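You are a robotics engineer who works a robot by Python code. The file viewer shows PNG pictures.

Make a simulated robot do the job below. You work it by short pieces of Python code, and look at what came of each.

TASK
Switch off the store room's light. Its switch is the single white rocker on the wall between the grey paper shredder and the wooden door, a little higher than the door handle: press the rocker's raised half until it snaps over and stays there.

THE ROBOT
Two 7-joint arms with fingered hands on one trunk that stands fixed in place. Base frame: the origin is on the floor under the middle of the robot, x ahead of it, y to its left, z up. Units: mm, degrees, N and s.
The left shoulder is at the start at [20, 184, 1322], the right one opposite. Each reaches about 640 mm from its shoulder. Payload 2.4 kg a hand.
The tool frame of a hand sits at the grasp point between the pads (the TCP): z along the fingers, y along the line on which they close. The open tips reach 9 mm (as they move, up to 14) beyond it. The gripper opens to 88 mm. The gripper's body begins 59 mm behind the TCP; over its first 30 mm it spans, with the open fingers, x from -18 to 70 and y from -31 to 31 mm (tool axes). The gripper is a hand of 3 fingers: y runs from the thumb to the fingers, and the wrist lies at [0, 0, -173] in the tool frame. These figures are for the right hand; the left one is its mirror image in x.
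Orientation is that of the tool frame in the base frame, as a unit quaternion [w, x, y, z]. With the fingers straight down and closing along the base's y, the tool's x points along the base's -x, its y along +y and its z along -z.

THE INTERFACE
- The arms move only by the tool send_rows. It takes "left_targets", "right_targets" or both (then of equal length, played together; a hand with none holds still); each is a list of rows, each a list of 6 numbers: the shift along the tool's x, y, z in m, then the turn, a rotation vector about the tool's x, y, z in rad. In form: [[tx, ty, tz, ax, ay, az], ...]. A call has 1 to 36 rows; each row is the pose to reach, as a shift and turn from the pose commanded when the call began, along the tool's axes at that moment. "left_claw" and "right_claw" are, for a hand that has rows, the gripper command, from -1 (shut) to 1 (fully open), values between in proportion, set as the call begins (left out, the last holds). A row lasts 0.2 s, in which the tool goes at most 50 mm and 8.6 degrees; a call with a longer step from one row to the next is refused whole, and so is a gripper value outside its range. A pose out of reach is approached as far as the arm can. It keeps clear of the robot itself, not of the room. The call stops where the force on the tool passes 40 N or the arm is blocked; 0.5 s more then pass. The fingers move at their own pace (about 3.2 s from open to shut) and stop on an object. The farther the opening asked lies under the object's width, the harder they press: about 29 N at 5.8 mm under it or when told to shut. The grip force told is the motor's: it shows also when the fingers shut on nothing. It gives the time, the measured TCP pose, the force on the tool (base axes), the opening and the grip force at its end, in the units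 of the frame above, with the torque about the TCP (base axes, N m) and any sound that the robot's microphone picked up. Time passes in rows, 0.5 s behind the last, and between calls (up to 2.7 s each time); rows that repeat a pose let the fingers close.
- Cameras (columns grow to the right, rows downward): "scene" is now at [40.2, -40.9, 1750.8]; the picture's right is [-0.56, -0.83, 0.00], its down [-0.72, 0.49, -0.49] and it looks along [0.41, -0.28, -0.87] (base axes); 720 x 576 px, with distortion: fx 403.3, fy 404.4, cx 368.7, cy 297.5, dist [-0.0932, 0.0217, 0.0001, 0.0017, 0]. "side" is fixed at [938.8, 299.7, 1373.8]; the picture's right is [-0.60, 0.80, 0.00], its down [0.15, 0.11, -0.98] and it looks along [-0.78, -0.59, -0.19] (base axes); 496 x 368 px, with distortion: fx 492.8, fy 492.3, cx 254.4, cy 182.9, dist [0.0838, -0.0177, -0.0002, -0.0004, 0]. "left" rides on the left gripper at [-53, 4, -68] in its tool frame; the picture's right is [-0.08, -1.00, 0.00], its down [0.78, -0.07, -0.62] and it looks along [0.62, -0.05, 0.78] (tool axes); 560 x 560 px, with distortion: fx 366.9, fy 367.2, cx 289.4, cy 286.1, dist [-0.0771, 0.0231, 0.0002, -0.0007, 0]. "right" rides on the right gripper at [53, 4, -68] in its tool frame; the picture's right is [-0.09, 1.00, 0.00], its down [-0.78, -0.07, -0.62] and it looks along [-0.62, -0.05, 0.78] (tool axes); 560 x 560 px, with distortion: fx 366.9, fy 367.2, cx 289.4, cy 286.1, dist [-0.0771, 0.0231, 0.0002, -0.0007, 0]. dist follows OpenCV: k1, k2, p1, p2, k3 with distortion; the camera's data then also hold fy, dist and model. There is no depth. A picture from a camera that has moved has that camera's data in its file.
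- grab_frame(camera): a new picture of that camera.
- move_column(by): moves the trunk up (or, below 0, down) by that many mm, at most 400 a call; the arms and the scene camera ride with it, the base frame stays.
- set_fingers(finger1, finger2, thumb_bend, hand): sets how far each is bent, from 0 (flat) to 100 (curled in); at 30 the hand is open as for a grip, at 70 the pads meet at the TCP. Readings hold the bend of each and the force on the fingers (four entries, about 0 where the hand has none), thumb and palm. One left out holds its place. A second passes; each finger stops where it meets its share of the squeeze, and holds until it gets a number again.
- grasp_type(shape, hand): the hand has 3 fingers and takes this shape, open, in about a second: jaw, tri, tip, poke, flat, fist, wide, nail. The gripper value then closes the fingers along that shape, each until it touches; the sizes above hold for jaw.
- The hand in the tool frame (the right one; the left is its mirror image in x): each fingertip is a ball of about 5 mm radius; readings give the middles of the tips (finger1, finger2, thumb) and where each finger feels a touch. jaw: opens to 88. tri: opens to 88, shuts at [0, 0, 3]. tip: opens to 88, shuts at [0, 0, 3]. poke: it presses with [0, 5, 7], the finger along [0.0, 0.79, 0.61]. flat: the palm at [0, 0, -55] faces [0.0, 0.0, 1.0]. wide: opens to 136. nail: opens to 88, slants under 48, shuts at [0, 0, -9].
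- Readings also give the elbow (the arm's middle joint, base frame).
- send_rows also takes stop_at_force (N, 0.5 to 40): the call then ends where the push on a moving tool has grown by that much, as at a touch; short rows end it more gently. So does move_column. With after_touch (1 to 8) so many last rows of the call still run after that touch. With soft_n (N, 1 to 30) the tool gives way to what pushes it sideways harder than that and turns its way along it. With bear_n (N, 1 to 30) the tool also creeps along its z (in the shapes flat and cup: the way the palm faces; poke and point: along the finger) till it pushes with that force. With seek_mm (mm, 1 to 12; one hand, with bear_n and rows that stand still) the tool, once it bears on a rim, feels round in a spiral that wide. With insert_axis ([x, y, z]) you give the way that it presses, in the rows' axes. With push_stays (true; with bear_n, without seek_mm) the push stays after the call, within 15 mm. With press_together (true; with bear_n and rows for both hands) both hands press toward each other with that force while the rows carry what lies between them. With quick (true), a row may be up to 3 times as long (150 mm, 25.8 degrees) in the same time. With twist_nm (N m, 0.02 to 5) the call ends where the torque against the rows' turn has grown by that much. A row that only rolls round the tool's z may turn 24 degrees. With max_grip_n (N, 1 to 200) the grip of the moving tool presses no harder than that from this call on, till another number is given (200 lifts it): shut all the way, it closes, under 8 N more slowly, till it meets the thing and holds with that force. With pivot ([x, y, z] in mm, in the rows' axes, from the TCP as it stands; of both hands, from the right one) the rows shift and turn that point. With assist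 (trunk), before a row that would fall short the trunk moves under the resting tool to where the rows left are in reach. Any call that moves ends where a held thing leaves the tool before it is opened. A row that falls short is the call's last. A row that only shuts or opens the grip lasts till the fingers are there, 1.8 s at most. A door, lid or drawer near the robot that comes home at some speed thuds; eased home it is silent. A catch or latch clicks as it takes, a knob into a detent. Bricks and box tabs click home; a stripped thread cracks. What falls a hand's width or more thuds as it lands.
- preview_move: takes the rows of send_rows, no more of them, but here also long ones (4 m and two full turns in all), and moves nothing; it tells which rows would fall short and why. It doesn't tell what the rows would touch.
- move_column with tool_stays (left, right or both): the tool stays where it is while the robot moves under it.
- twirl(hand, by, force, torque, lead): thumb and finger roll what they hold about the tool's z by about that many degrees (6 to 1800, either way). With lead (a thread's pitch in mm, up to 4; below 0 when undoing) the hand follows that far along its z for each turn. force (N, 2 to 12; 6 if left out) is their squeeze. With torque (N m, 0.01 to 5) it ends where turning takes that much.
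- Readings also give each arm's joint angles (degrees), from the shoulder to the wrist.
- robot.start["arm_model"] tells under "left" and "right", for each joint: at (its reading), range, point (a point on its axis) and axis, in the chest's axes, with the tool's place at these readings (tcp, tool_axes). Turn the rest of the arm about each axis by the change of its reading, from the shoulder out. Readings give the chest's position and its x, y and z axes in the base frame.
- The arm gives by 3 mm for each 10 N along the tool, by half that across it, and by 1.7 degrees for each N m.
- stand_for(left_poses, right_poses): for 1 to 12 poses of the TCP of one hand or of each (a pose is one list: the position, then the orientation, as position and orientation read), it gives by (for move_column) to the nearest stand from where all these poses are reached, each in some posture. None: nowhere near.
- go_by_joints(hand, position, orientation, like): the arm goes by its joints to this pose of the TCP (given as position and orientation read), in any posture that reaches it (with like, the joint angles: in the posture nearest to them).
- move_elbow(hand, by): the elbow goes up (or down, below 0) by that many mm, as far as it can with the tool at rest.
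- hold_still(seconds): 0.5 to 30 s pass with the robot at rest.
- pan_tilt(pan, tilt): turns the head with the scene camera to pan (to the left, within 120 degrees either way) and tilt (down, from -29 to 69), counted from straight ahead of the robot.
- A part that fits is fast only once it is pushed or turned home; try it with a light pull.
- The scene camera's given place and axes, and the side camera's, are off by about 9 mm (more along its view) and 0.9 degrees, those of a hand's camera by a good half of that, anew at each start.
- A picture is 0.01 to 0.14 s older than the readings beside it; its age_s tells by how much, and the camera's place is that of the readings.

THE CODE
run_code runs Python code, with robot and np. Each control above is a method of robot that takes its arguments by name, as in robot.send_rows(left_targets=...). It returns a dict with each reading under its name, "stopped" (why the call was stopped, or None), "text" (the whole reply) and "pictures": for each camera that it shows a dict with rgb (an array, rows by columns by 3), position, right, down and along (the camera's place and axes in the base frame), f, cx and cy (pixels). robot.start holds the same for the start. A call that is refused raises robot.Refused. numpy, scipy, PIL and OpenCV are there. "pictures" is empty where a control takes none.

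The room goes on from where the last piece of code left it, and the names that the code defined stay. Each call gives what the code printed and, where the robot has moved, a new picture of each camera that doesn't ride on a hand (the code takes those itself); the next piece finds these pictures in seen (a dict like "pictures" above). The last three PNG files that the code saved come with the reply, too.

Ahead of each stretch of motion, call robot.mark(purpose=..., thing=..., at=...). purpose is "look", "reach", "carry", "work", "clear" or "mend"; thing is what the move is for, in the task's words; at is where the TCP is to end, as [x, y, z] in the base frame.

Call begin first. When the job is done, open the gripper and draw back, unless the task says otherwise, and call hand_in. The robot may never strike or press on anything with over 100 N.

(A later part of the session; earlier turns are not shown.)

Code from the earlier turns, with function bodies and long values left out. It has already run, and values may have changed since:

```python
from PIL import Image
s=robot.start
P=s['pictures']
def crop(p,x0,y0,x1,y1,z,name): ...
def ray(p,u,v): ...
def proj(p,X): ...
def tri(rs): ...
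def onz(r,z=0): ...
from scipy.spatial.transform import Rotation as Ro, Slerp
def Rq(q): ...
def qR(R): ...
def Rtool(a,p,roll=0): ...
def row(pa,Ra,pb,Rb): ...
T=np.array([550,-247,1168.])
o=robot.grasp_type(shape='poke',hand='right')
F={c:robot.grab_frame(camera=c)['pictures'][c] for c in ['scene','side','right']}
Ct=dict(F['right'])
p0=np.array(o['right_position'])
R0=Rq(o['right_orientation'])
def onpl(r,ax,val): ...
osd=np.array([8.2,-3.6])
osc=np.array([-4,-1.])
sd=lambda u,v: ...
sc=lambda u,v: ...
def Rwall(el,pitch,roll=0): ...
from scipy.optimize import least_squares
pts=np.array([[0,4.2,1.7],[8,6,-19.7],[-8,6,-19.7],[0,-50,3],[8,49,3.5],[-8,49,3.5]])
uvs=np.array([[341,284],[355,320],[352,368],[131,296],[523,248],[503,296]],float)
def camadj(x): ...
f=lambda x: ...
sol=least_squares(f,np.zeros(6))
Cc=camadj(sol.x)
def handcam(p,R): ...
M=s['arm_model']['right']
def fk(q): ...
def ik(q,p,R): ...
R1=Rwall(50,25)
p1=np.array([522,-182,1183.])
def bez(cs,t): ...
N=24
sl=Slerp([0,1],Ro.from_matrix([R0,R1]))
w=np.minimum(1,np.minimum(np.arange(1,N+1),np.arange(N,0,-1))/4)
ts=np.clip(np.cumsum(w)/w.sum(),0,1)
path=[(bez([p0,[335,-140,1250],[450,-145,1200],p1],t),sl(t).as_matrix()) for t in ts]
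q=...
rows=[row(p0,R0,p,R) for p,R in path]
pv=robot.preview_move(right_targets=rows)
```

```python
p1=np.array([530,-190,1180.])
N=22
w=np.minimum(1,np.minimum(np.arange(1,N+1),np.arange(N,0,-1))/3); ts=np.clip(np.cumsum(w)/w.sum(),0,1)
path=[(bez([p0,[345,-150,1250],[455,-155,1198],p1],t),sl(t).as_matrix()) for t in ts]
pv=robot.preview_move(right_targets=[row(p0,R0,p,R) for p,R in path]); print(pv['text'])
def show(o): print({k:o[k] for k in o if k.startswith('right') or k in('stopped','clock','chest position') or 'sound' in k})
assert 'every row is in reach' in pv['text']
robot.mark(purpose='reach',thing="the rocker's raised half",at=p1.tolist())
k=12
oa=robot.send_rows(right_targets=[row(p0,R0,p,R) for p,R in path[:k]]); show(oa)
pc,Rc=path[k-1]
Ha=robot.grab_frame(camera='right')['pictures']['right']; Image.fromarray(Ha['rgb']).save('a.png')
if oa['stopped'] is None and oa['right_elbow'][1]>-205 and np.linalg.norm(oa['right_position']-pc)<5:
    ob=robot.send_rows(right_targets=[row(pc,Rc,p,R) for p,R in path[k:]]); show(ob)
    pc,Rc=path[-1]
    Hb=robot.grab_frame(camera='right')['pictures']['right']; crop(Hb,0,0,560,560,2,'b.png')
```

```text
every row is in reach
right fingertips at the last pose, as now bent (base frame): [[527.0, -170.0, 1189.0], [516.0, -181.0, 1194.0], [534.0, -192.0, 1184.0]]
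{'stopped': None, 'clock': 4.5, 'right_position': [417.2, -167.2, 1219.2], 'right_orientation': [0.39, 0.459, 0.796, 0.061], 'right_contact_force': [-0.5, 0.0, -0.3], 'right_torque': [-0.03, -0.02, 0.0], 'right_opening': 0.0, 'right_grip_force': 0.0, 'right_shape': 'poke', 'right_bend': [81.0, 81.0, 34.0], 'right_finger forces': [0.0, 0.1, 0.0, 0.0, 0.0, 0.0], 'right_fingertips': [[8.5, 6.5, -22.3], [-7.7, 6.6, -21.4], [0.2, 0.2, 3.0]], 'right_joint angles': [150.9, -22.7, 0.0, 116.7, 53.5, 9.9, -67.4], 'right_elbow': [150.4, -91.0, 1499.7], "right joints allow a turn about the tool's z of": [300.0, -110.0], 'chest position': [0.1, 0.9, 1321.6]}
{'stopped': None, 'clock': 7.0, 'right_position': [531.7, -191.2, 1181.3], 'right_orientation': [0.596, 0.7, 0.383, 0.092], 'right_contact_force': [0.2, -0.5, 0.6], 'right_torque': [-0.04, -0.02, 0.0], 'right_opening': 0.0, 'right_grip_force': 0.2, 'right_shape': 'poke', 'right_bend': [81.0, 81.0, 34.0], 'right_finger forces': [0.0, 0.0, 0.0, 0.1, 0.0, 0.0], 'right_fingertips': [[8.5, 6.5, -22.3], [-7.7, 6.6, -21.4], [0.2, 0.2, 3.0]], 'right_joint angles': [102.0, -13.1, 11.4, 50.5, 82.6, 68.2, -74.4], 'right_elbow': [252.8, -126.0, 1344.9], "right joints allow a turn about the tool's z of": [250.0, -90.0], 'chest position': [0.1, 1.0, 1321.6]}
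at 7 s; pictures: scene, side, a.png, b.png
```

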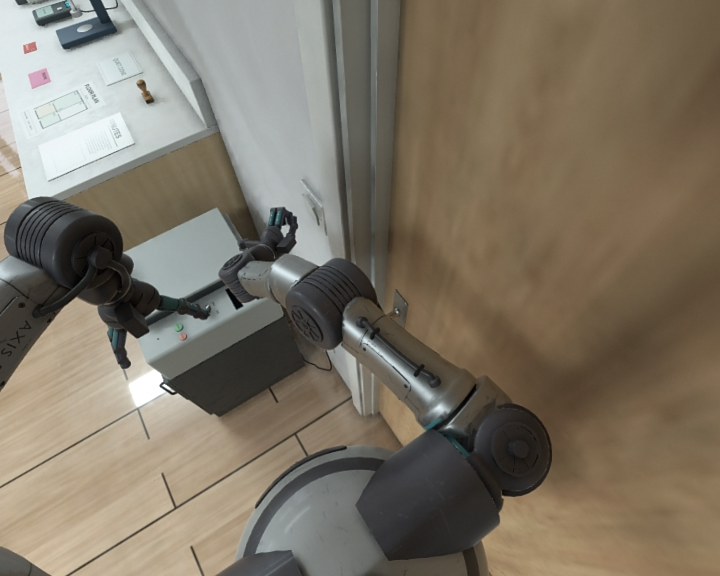

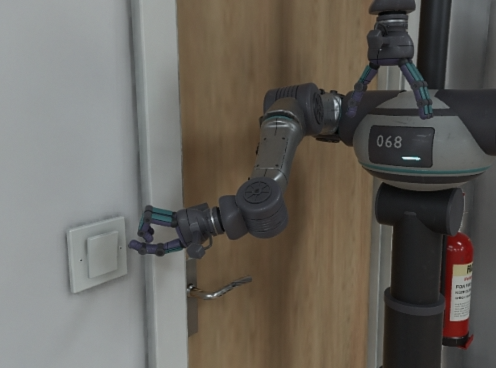

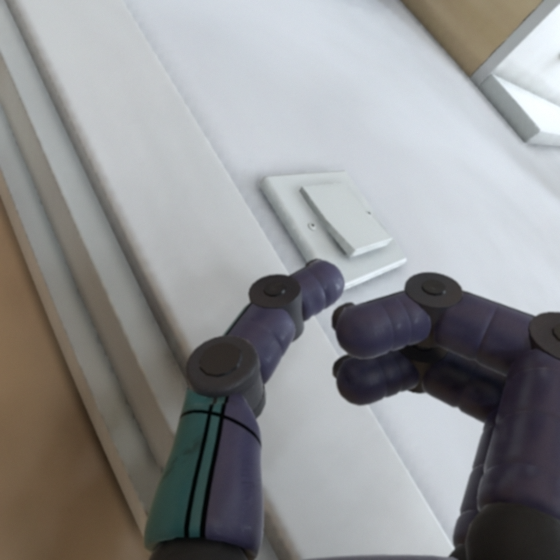

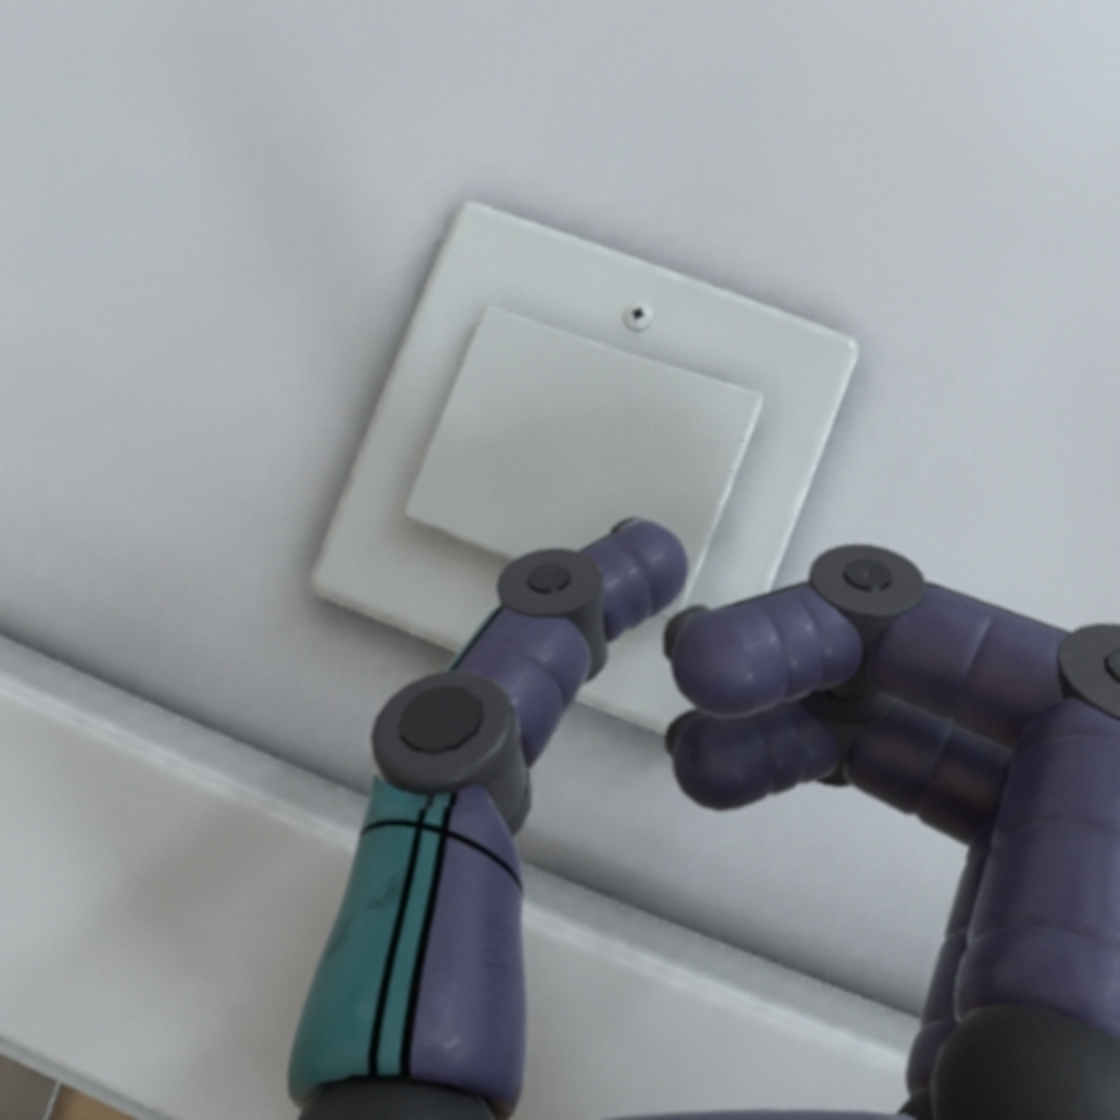

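```python
def fixcam(H):
    A=np.array([Ct['right'],Ct['down'],Ct['along']]).T;B=np.array([H['right'],H['down'],H['along']]).T
    R=B@np.linalg.inv(A); p=H['position']-R@Ct['position']; return handcam(p,R)
Ca,Cb=fixcam(Ha),fixcam(Hb)
cs={'rTL':((392,239),(762,395),(358,358),(222,347)),'rTR':((355,251),None,(612,290),(322,485)),'rBR':((304,186),(406,513),(603,620),(380,657)),'rBL':((344,183),(488,306),(363,705),None),
'screwL':((369,213),(638,315),(280,542),None),'pTL':((407,259),(860,343),(185,285),(213,208)),'pBR':((267,177),(310,588),(693,660),(460,755))}
X={}
for n,(a,b,c,d) in cs.items():
    rs=[ray(Ca,*a)]+([ray(Cb,b[0]/2-.25,b[1]/2-.25)] if b else [])
    h=tri(rs) if b else None
    rs+=[sd(*c)]+([sc(*d)] if d else [])
    X[n],e=tri(rs);print(n,X[n],np.array(e),h and (h[0],np.array(h[1])))
for uv in [(0,690),(350,848),(540,925),(880,1075)]:
    r_=ray(Cb,uv[0]/2,uv[1]/2)
    oa_,d1=ray(Ca,125,0);_,d2=ray(Ca,455,560);n=np.cross(d1,d2)
    print('frame edge',r_[0]+r_[1]*((oa_-r_[0])@n)/(r_[1]@n))
pb=np.array(ob['right_position']);Rb=Rq(ob['right_orientation'])
tip=pb+Rb@ob['right_fingertips'][2];print(tip,proj(Cb,tip)*2,(proj(seen['side'],tip)-osd-[60,190]+.5)*8,(proj(seen['scene'],tip)-osc-[250,170]+.5)*10)
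crop(seen['side'],60,190,220,300,8,'a.png');crop(seen['scene'],250,170,350,270,10,'b.png')
```

```text
rTL [ 572.29 -233.   1187.62] [2.96 4.68 1.39 6.35] (array([ 574.99, -230.64, 1188.39]), array([1.81, 1.81]))
rTR [ 527.36 -232.56 1187.4 ] [3.35 0.59 3.4 ] None
rBR [ 529.13 -238.45 1133.81] [2.84 3.4  2.14 3.82] (array([ 531.54, -237.26, 1133.94]), array([1.96, 1.96]))
rBL [ 572.59 -235.09 1134.91] [1.99 2.27 0.99] (array([ 575.03, -237.87, 1133.5 ]), array([1.65, 1.65]))
screwL [ 582.26 -237.83 1161.62] [2.3  2.2  0.79] (array([ 584.05, -239.71, 1160.88]), array([2.05, 2.05]))
pTL [ 591.94 -243.26 1201.88] [2.92 5.32 1.47 7.16] (array([ 594.72, -240.68, 1202.98]), array([1.95, 1.95]))
pBR [ 508.54 -243.43 1120.08] [2.8  2.36 2.11 3.38] (array([ 510.53, -241.84, 1120.4 ]), array([1.37, 1.37]))
frame edge [ 471.17 -229.29 1076.37]
frame edge [ 471.77 -229.89 1151.66]
frame edge [ 472.48 -230.63 1188.78]
frame edge [ 471.36 -229.41 1254.32]
[ 533.68 -193.36 1180.6 ] [[627.14 590.14]] [[586.81 427.62]] [[409.19 482.05]]
at 7 s; pictures: a.png, b.png
```

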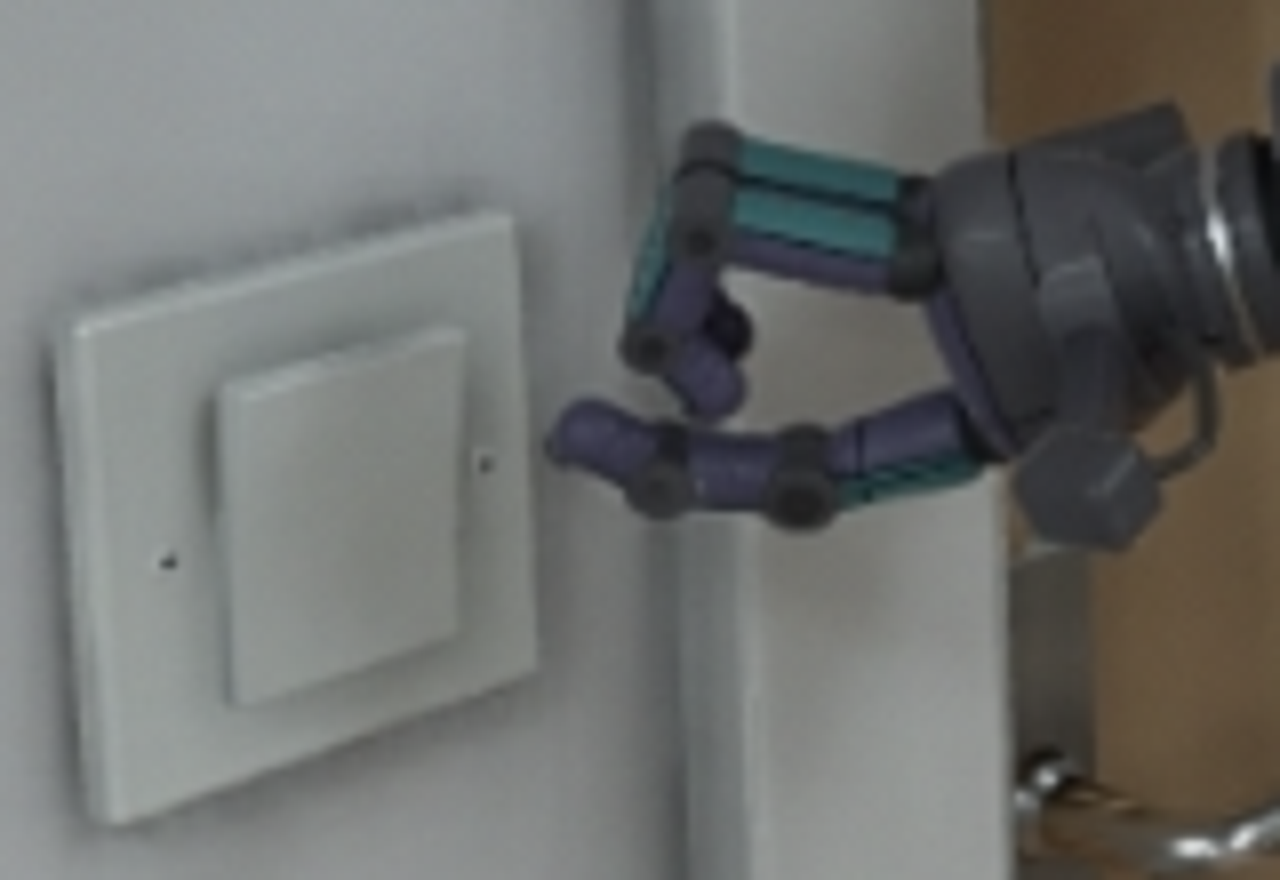

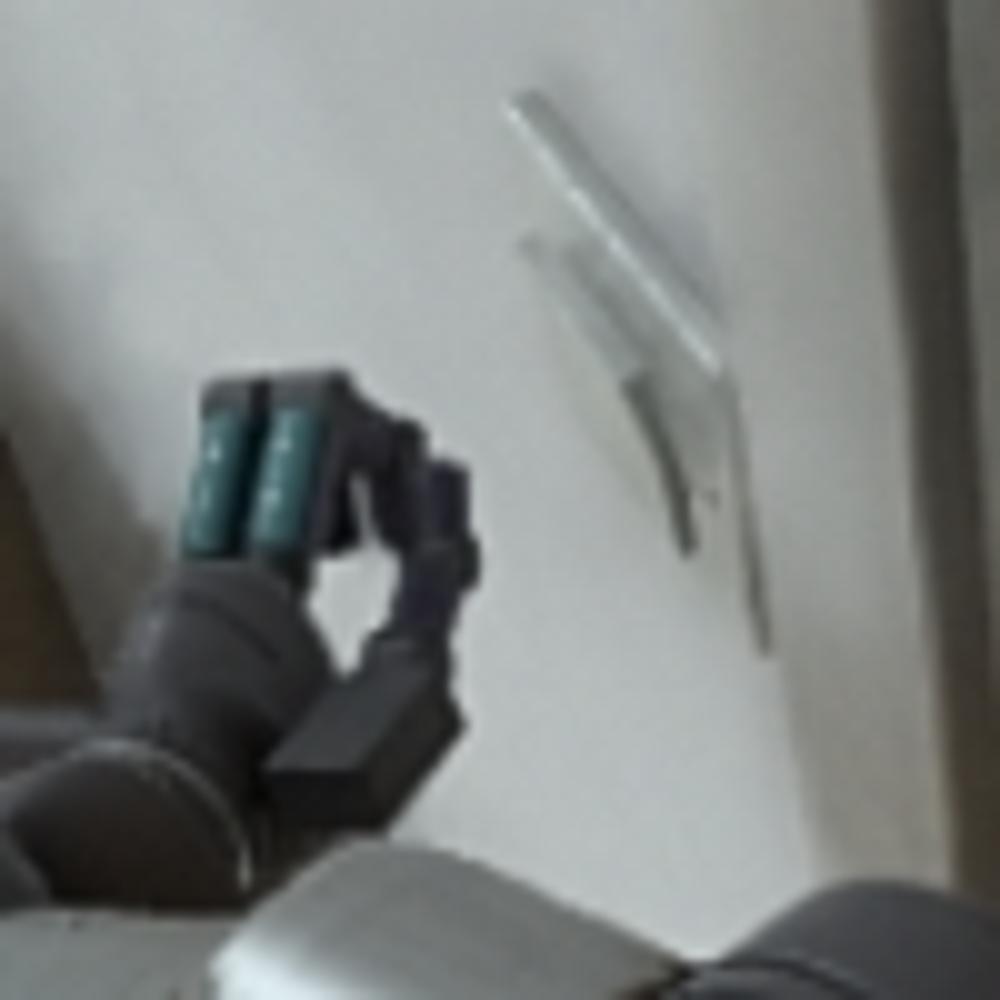

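```python
off=R1@np.array([0.2,0.2,3])
A=np.array([550,-221,1177.])-off; E=np.array([550,-240,1177.])-off
pp=[bez([pc,[A[0],-200,A[2]],A],t) for t in np.linspace(0,1,9)[1:]]+[A+(E-A)*t for t in np.linspace(0,1,15)[1:]]
rows=[row(pc,Rc,p,R1) for p in pp]
pv=robot.preview_move(right_targets=rows);print(pv['text']);assert 'every row is in reach' in pv['text']
robot.mark(purpose='work',thing="the rocker's raised half",at=(np.array([550,-233,1177.])-off).tolist())
oc=robot.send_rows(right_targets=rows,stop_at_force=7);print(oc['text'])
Hc=robot.grab_frame(camera='right')['pictures']['right']; crop(Hc,0,0,560,560,2,'c.png')
G={c:robot.grab_frame(camera=c)['pictures'][c] for c in ['scene','side']}
crop(G['side'],50,200,150,310,9,'b.png');crop(G['scene'],280,160,360,250,10,'a.png')
```

```text
every row is in reach
right fingertips at the last pose, as now bent (base frame): [[544.0, -217.0, 1188.0], [533.0, -227.0, 1193.0], [550.0, -241.0, 1177.0]]
clock: 11.0
left_position: [320.4, 58.7, 1349.6]
left_orientation: [0.0, 0.001, 1.0, 0.0]
left_contact_force: [0.4, -0.1, -0.8]
left_torque: [-0.03, 0.02, -0.01]
left_opening: 87.7
left_grip_force: 0.0
left_shape: jaw
left_bend: [30.0, 30.0, 30.0]
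left_finger forces: [0.0, 0.0, 0.1, 0.1, 0.0, 0.0]
left_fingertips: [[-8.8, 48.8, 2.8], [8.1, 49.9, 2.8], [0.1, -50.3, 3.5]]
left_joint angles: [138.2, 17.2, 68.3, 81.3, 135.4, 93.8, -33.5]
left_elbow: [182.9, 232.7, 1489.7]
right_position: [547.9, -227.0, 1178.2]
right_orientation: [0.597, 0.701, 0.38, 0.09]
right_contact_force: [0.0, 2.4, 0.0]
right_torque: [-0.03, -0.02, 0.0]
right_opening: 0.0
right_grip_force: 0.1
right_shape: poke
right_bend: [81.0, 81.0, 34.0]
right_finger forces: [0.1, 0.1, 0.0, 0.0, 3.3, 0.0]
right_fingertips: [[8.5, 6.5, -22.3], [-7.7, 6.6, -21.4], [0.2, 1.1, 1.6]]
right_touch: [-, -, [-2.8, 3.1, 9.3]]
right_joint angles: [98.0, -8.6, 10.1, 42.9, 81.2, 64.0, -78.8]
right_elbow: [257.8, -146.3, 1328.4]
right joints allow a turn about the tool's z of: [250.0, -90.0]
trunk travel left (down, up): [-535.0, 295.0]
chest position: [0.6, 0.6, 1321.4]
chest axes: [[1.0, -0.0002, -0.0003], [0.0002, 1.0, -0.0007], [0.0003, 0.0007, 1.0]]
head pan, tilt: [-34.3, 60.5]
heard: click
stopped in row 18 (right hand): the force on the tool changed by as much as was asked; the commanded pose now lies on the row's line, as far along as the tool got
at 11 s; pictures: scene, side, c.png, b.png, a.png
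```

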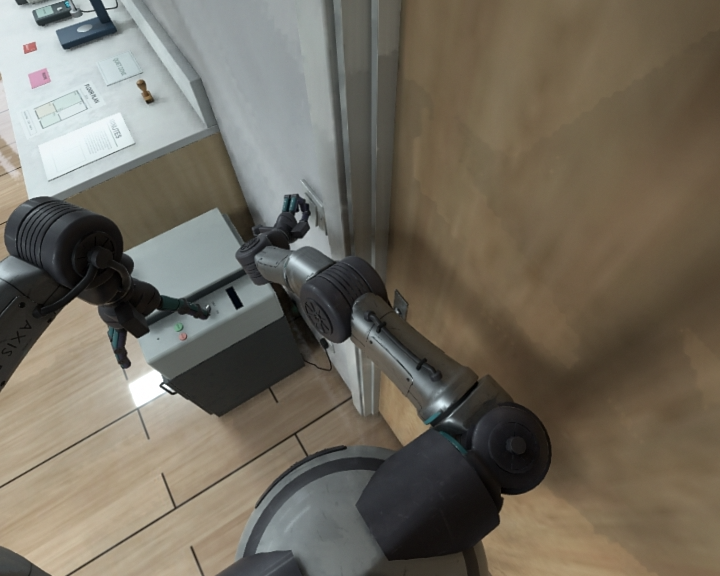

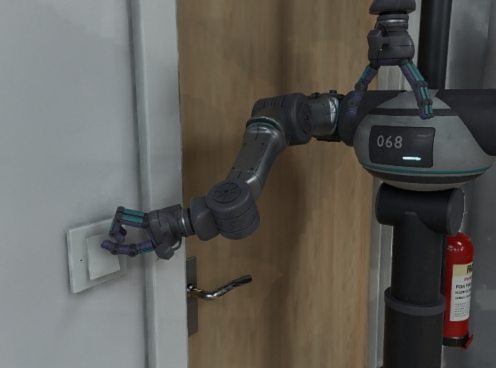

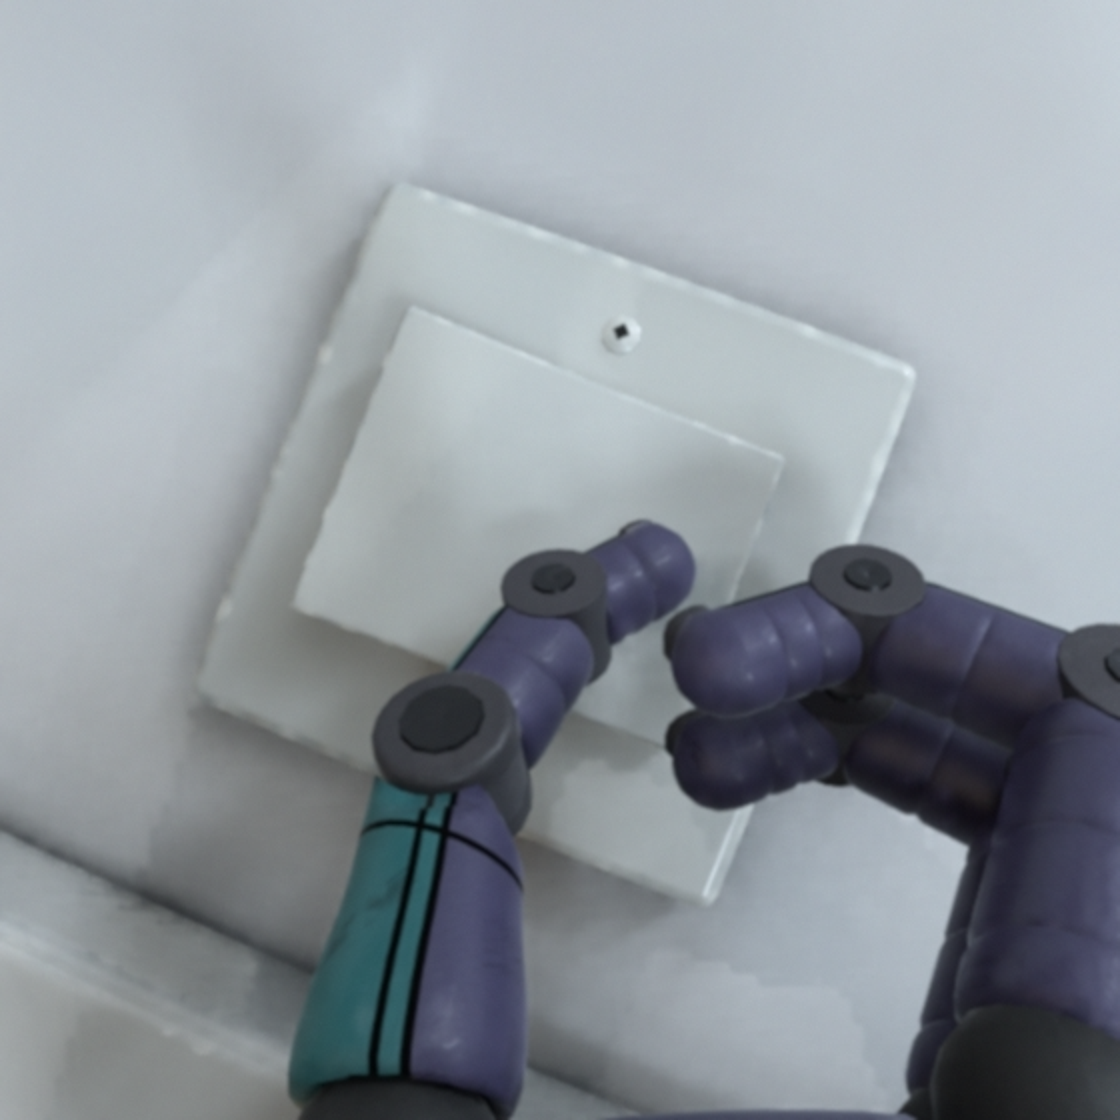

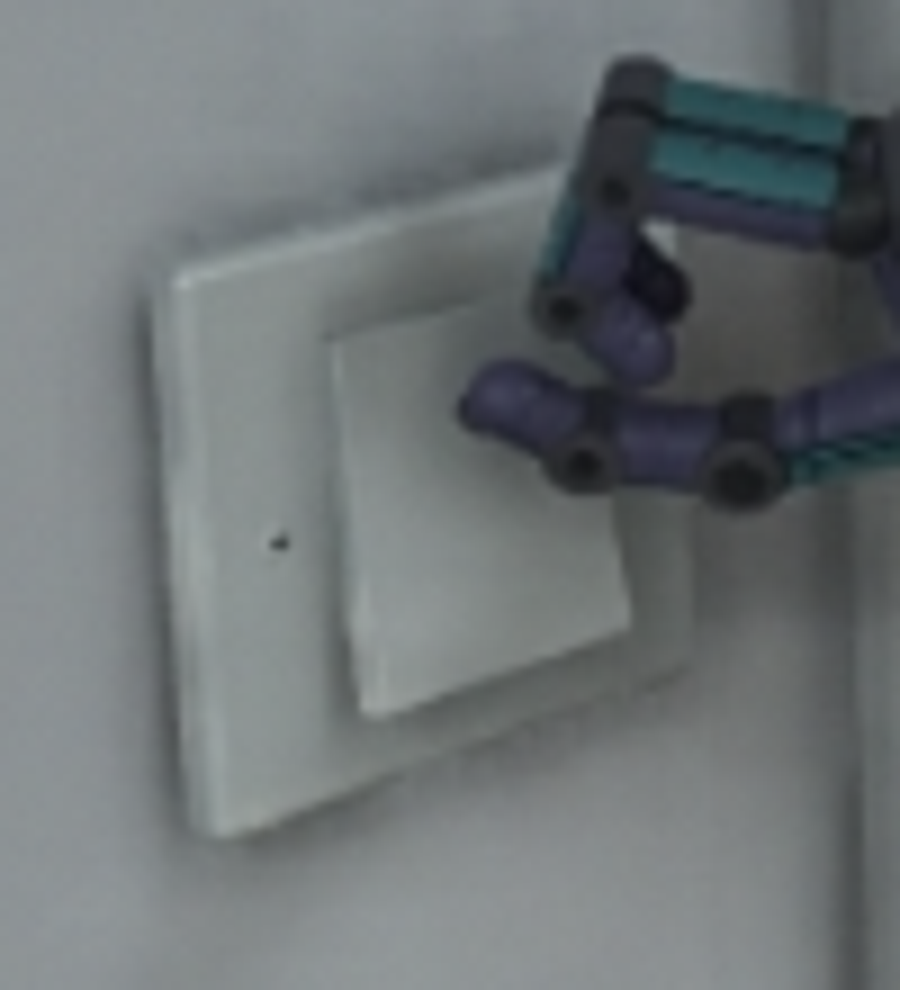

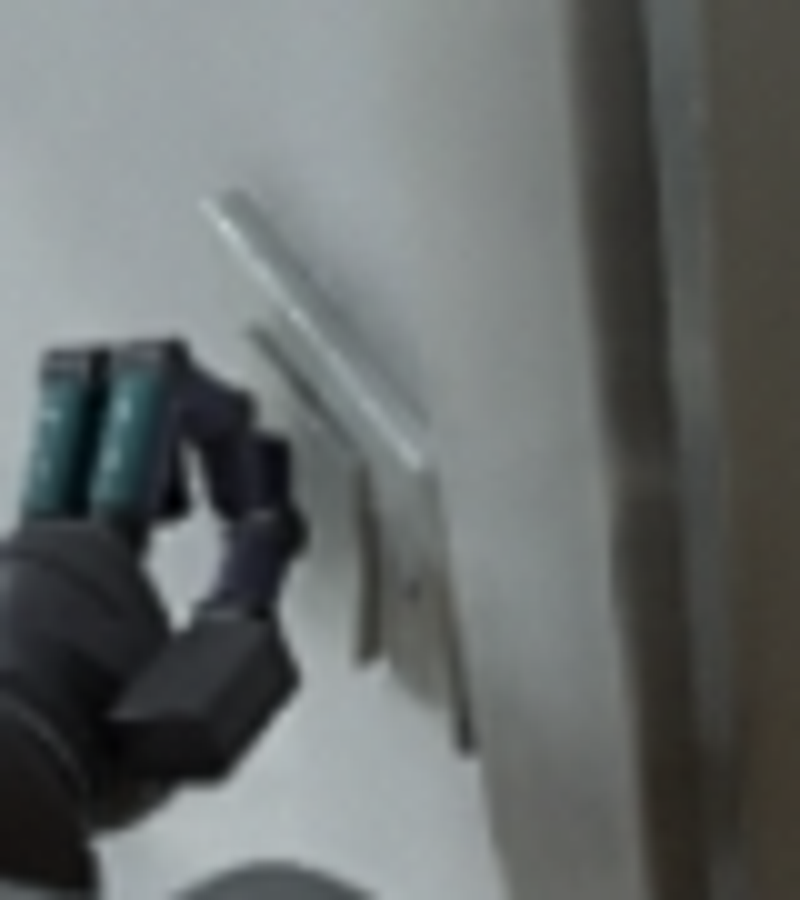

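```python
pn=np.array(oc['right_position']); pe=np.array([480,-160,1192.])
pp=[bez([pn,pn+[-4,35,2],pe],t) for t in [.08,.22,.42,.62,.8,.93,1]]
rows=[row(pn,R1,p,R1) for p in pp]
pv=robot.preview_move(right_targets=rows);print(pv['text']);assert 'every row is in reach' in pv['text']
robot.mark(purpose='clear',thing="the white rocker",at=pe.tolist())
od=robot.send_rows(right_targets=rows,right_claw=1);show(od);print(od.get('heard'))
if od['stopped'] is None:
    oe=robot.grasp_type(shape='jaw',hand='right');show(oe);print(oe.get('heard'))
G={c:robot.grab_frame(camera=c)['pictures'][c] for c in ['scene','side','right']}
Image.fromarray(np.hstack([P['side']['rgb'][200:310,50:150],G['side']['rgb'][200:310,50:150]])).resize((1400,770),Image.BICUBIC).save('a.png')
Image.fromarray(np.hstack([P['scene']['rgb'][160:250,280:360],G['scene']['rgb'][160:250,280:360]])).resize((1280,720),Image.BICUBIC).save('b.png')
crop(G['right'],0,0,560,560,2,'c.png')
```

```text
every row is in reach
right fingertips at the last pose, as now bent (base frame): [[477.0, -139.0, 1202.0], [466.0, -149.0, 1207.0], [483.0, -162.0, 1192.0]]
{'stopped': None, 'clock': 12.9, 'right_position': [480.7, -160.6, 1190.6], 'right_orientation': [0.596, 0.701, 0.38, 0.091], 'right_contact_force': [0.7, 0.2, 0.0], 'right_torque': [-0.02, 0.03, 0.0], 'right_opening': 0.0, 'right_grip_force': 0.1, 'right_shape': 'poke', 'right_bend': [81.0, 81.0, 34.0], 'right_finger forces': [0.0, 0.0, 0.0, 0.0, 0.1, 0.1], 'right_fingertips': [[8.5, 6.5, -22.3], [-7.7, 6.6, -21.4], [0.5, -0.2, 2.5]], 'right_joint angles': [112.3, -12.7, 22.0, 72.9, 77.9, 79.0, -63.0], 'right_elbow': [243.3, -120.3, 1388.8], "right joints allow a turn about the tool's z of": [300.0, -110.0], 'chest position': [0.1, 0.3, 1321.2]}
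None
{'stopped': None, 'clock': 13.8, 'right_position': [480.9, -160.5, 1190.2], 'right_orientation': [0.596, 0.701, 0.38, 0.09], 'right_contact_force': [-0.2, -0.2, -0.4], 'right_torque': [0.04, 0.01, 0.04], 'right_opening': 85.7, 'right_grip_force': 0.0, 'right_shape': 'jaw', 'right_bend': [32.0, 32.0, 32.0], 'right_finger forces': [0.0, 0.1, 0.0, 0.1, 0.0, 0.1], 'right_fingertips': [[8.4, 47.8, 3.7], [-8.3, 46.8, 3.8], [0.7, -48.6, 3.4]], 'right_joint angles': [112.2, -12.8, 22.0, 72.7, 78.0, 79.0, -63.1], 'right_elbow': [243.3, -120.3, 1388.8], 'chest position': [0.1, 0.4, 1321.2]}
None
at 14 s; pictures: scene, side, a.png, b.png, c.png
```

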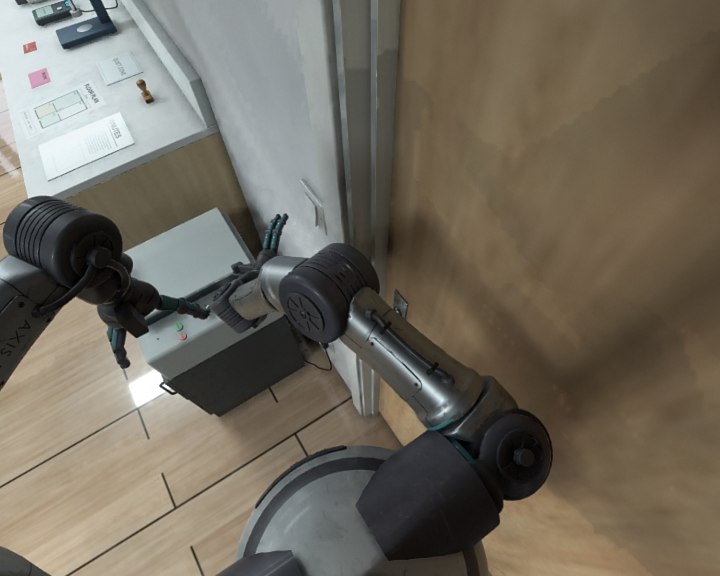

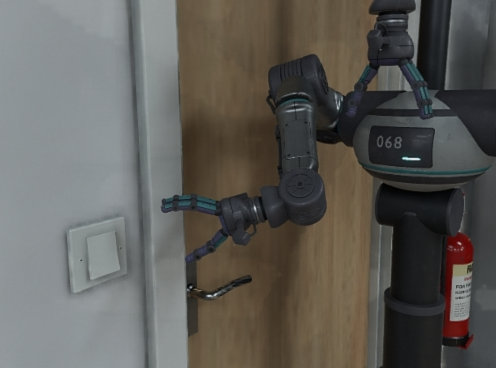

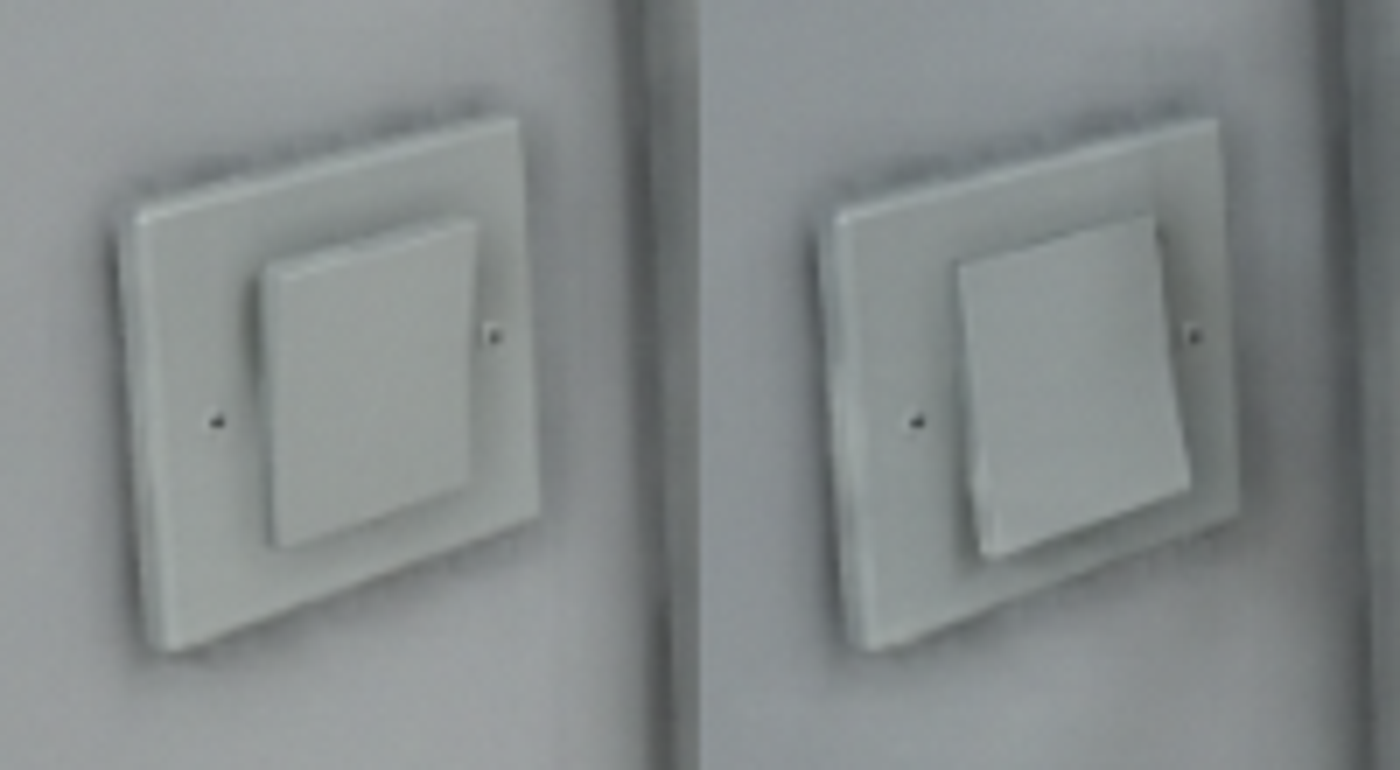

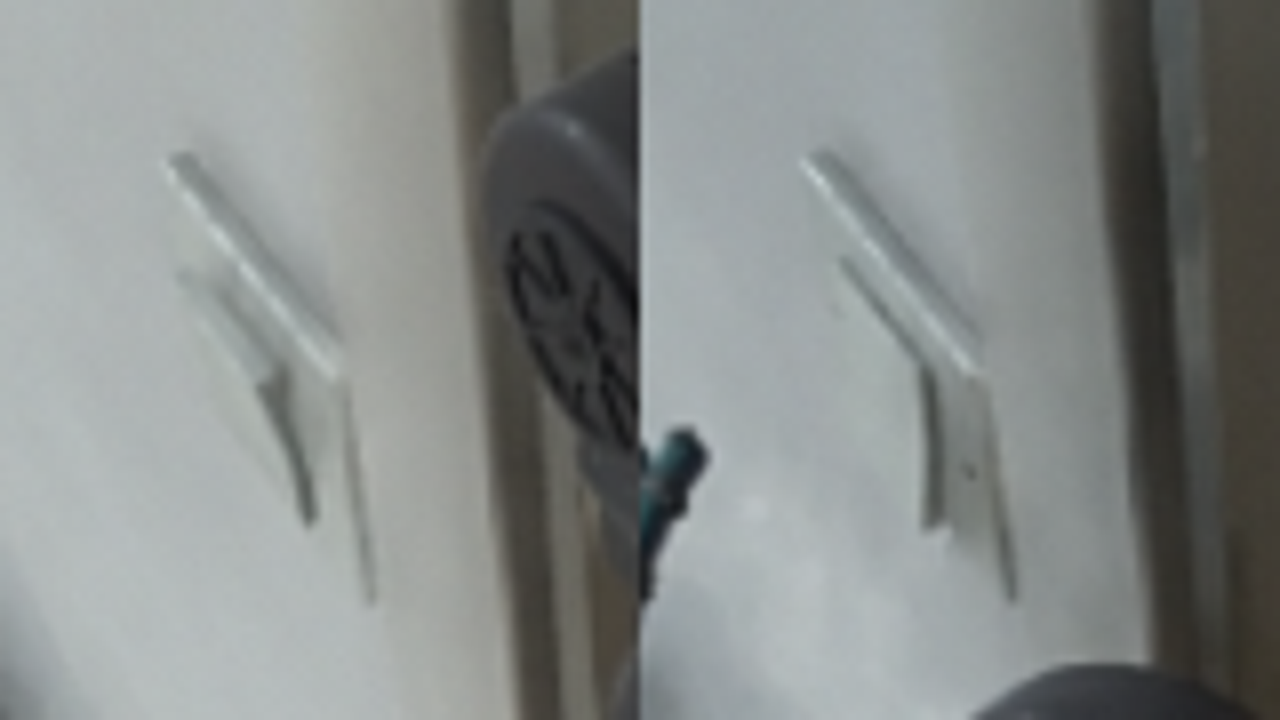

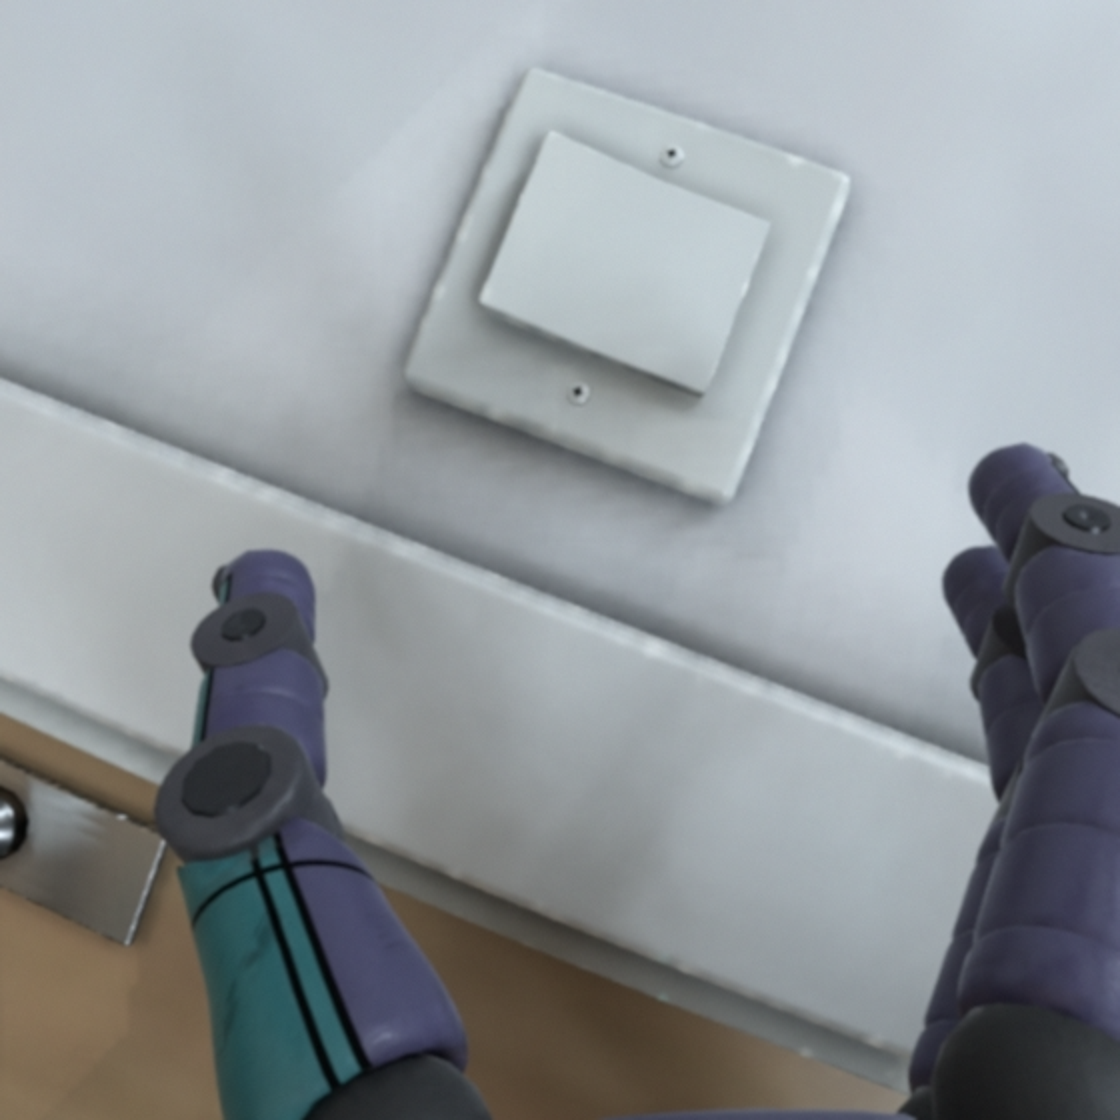

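Request:
hand_in()

```text
Handed in.
```

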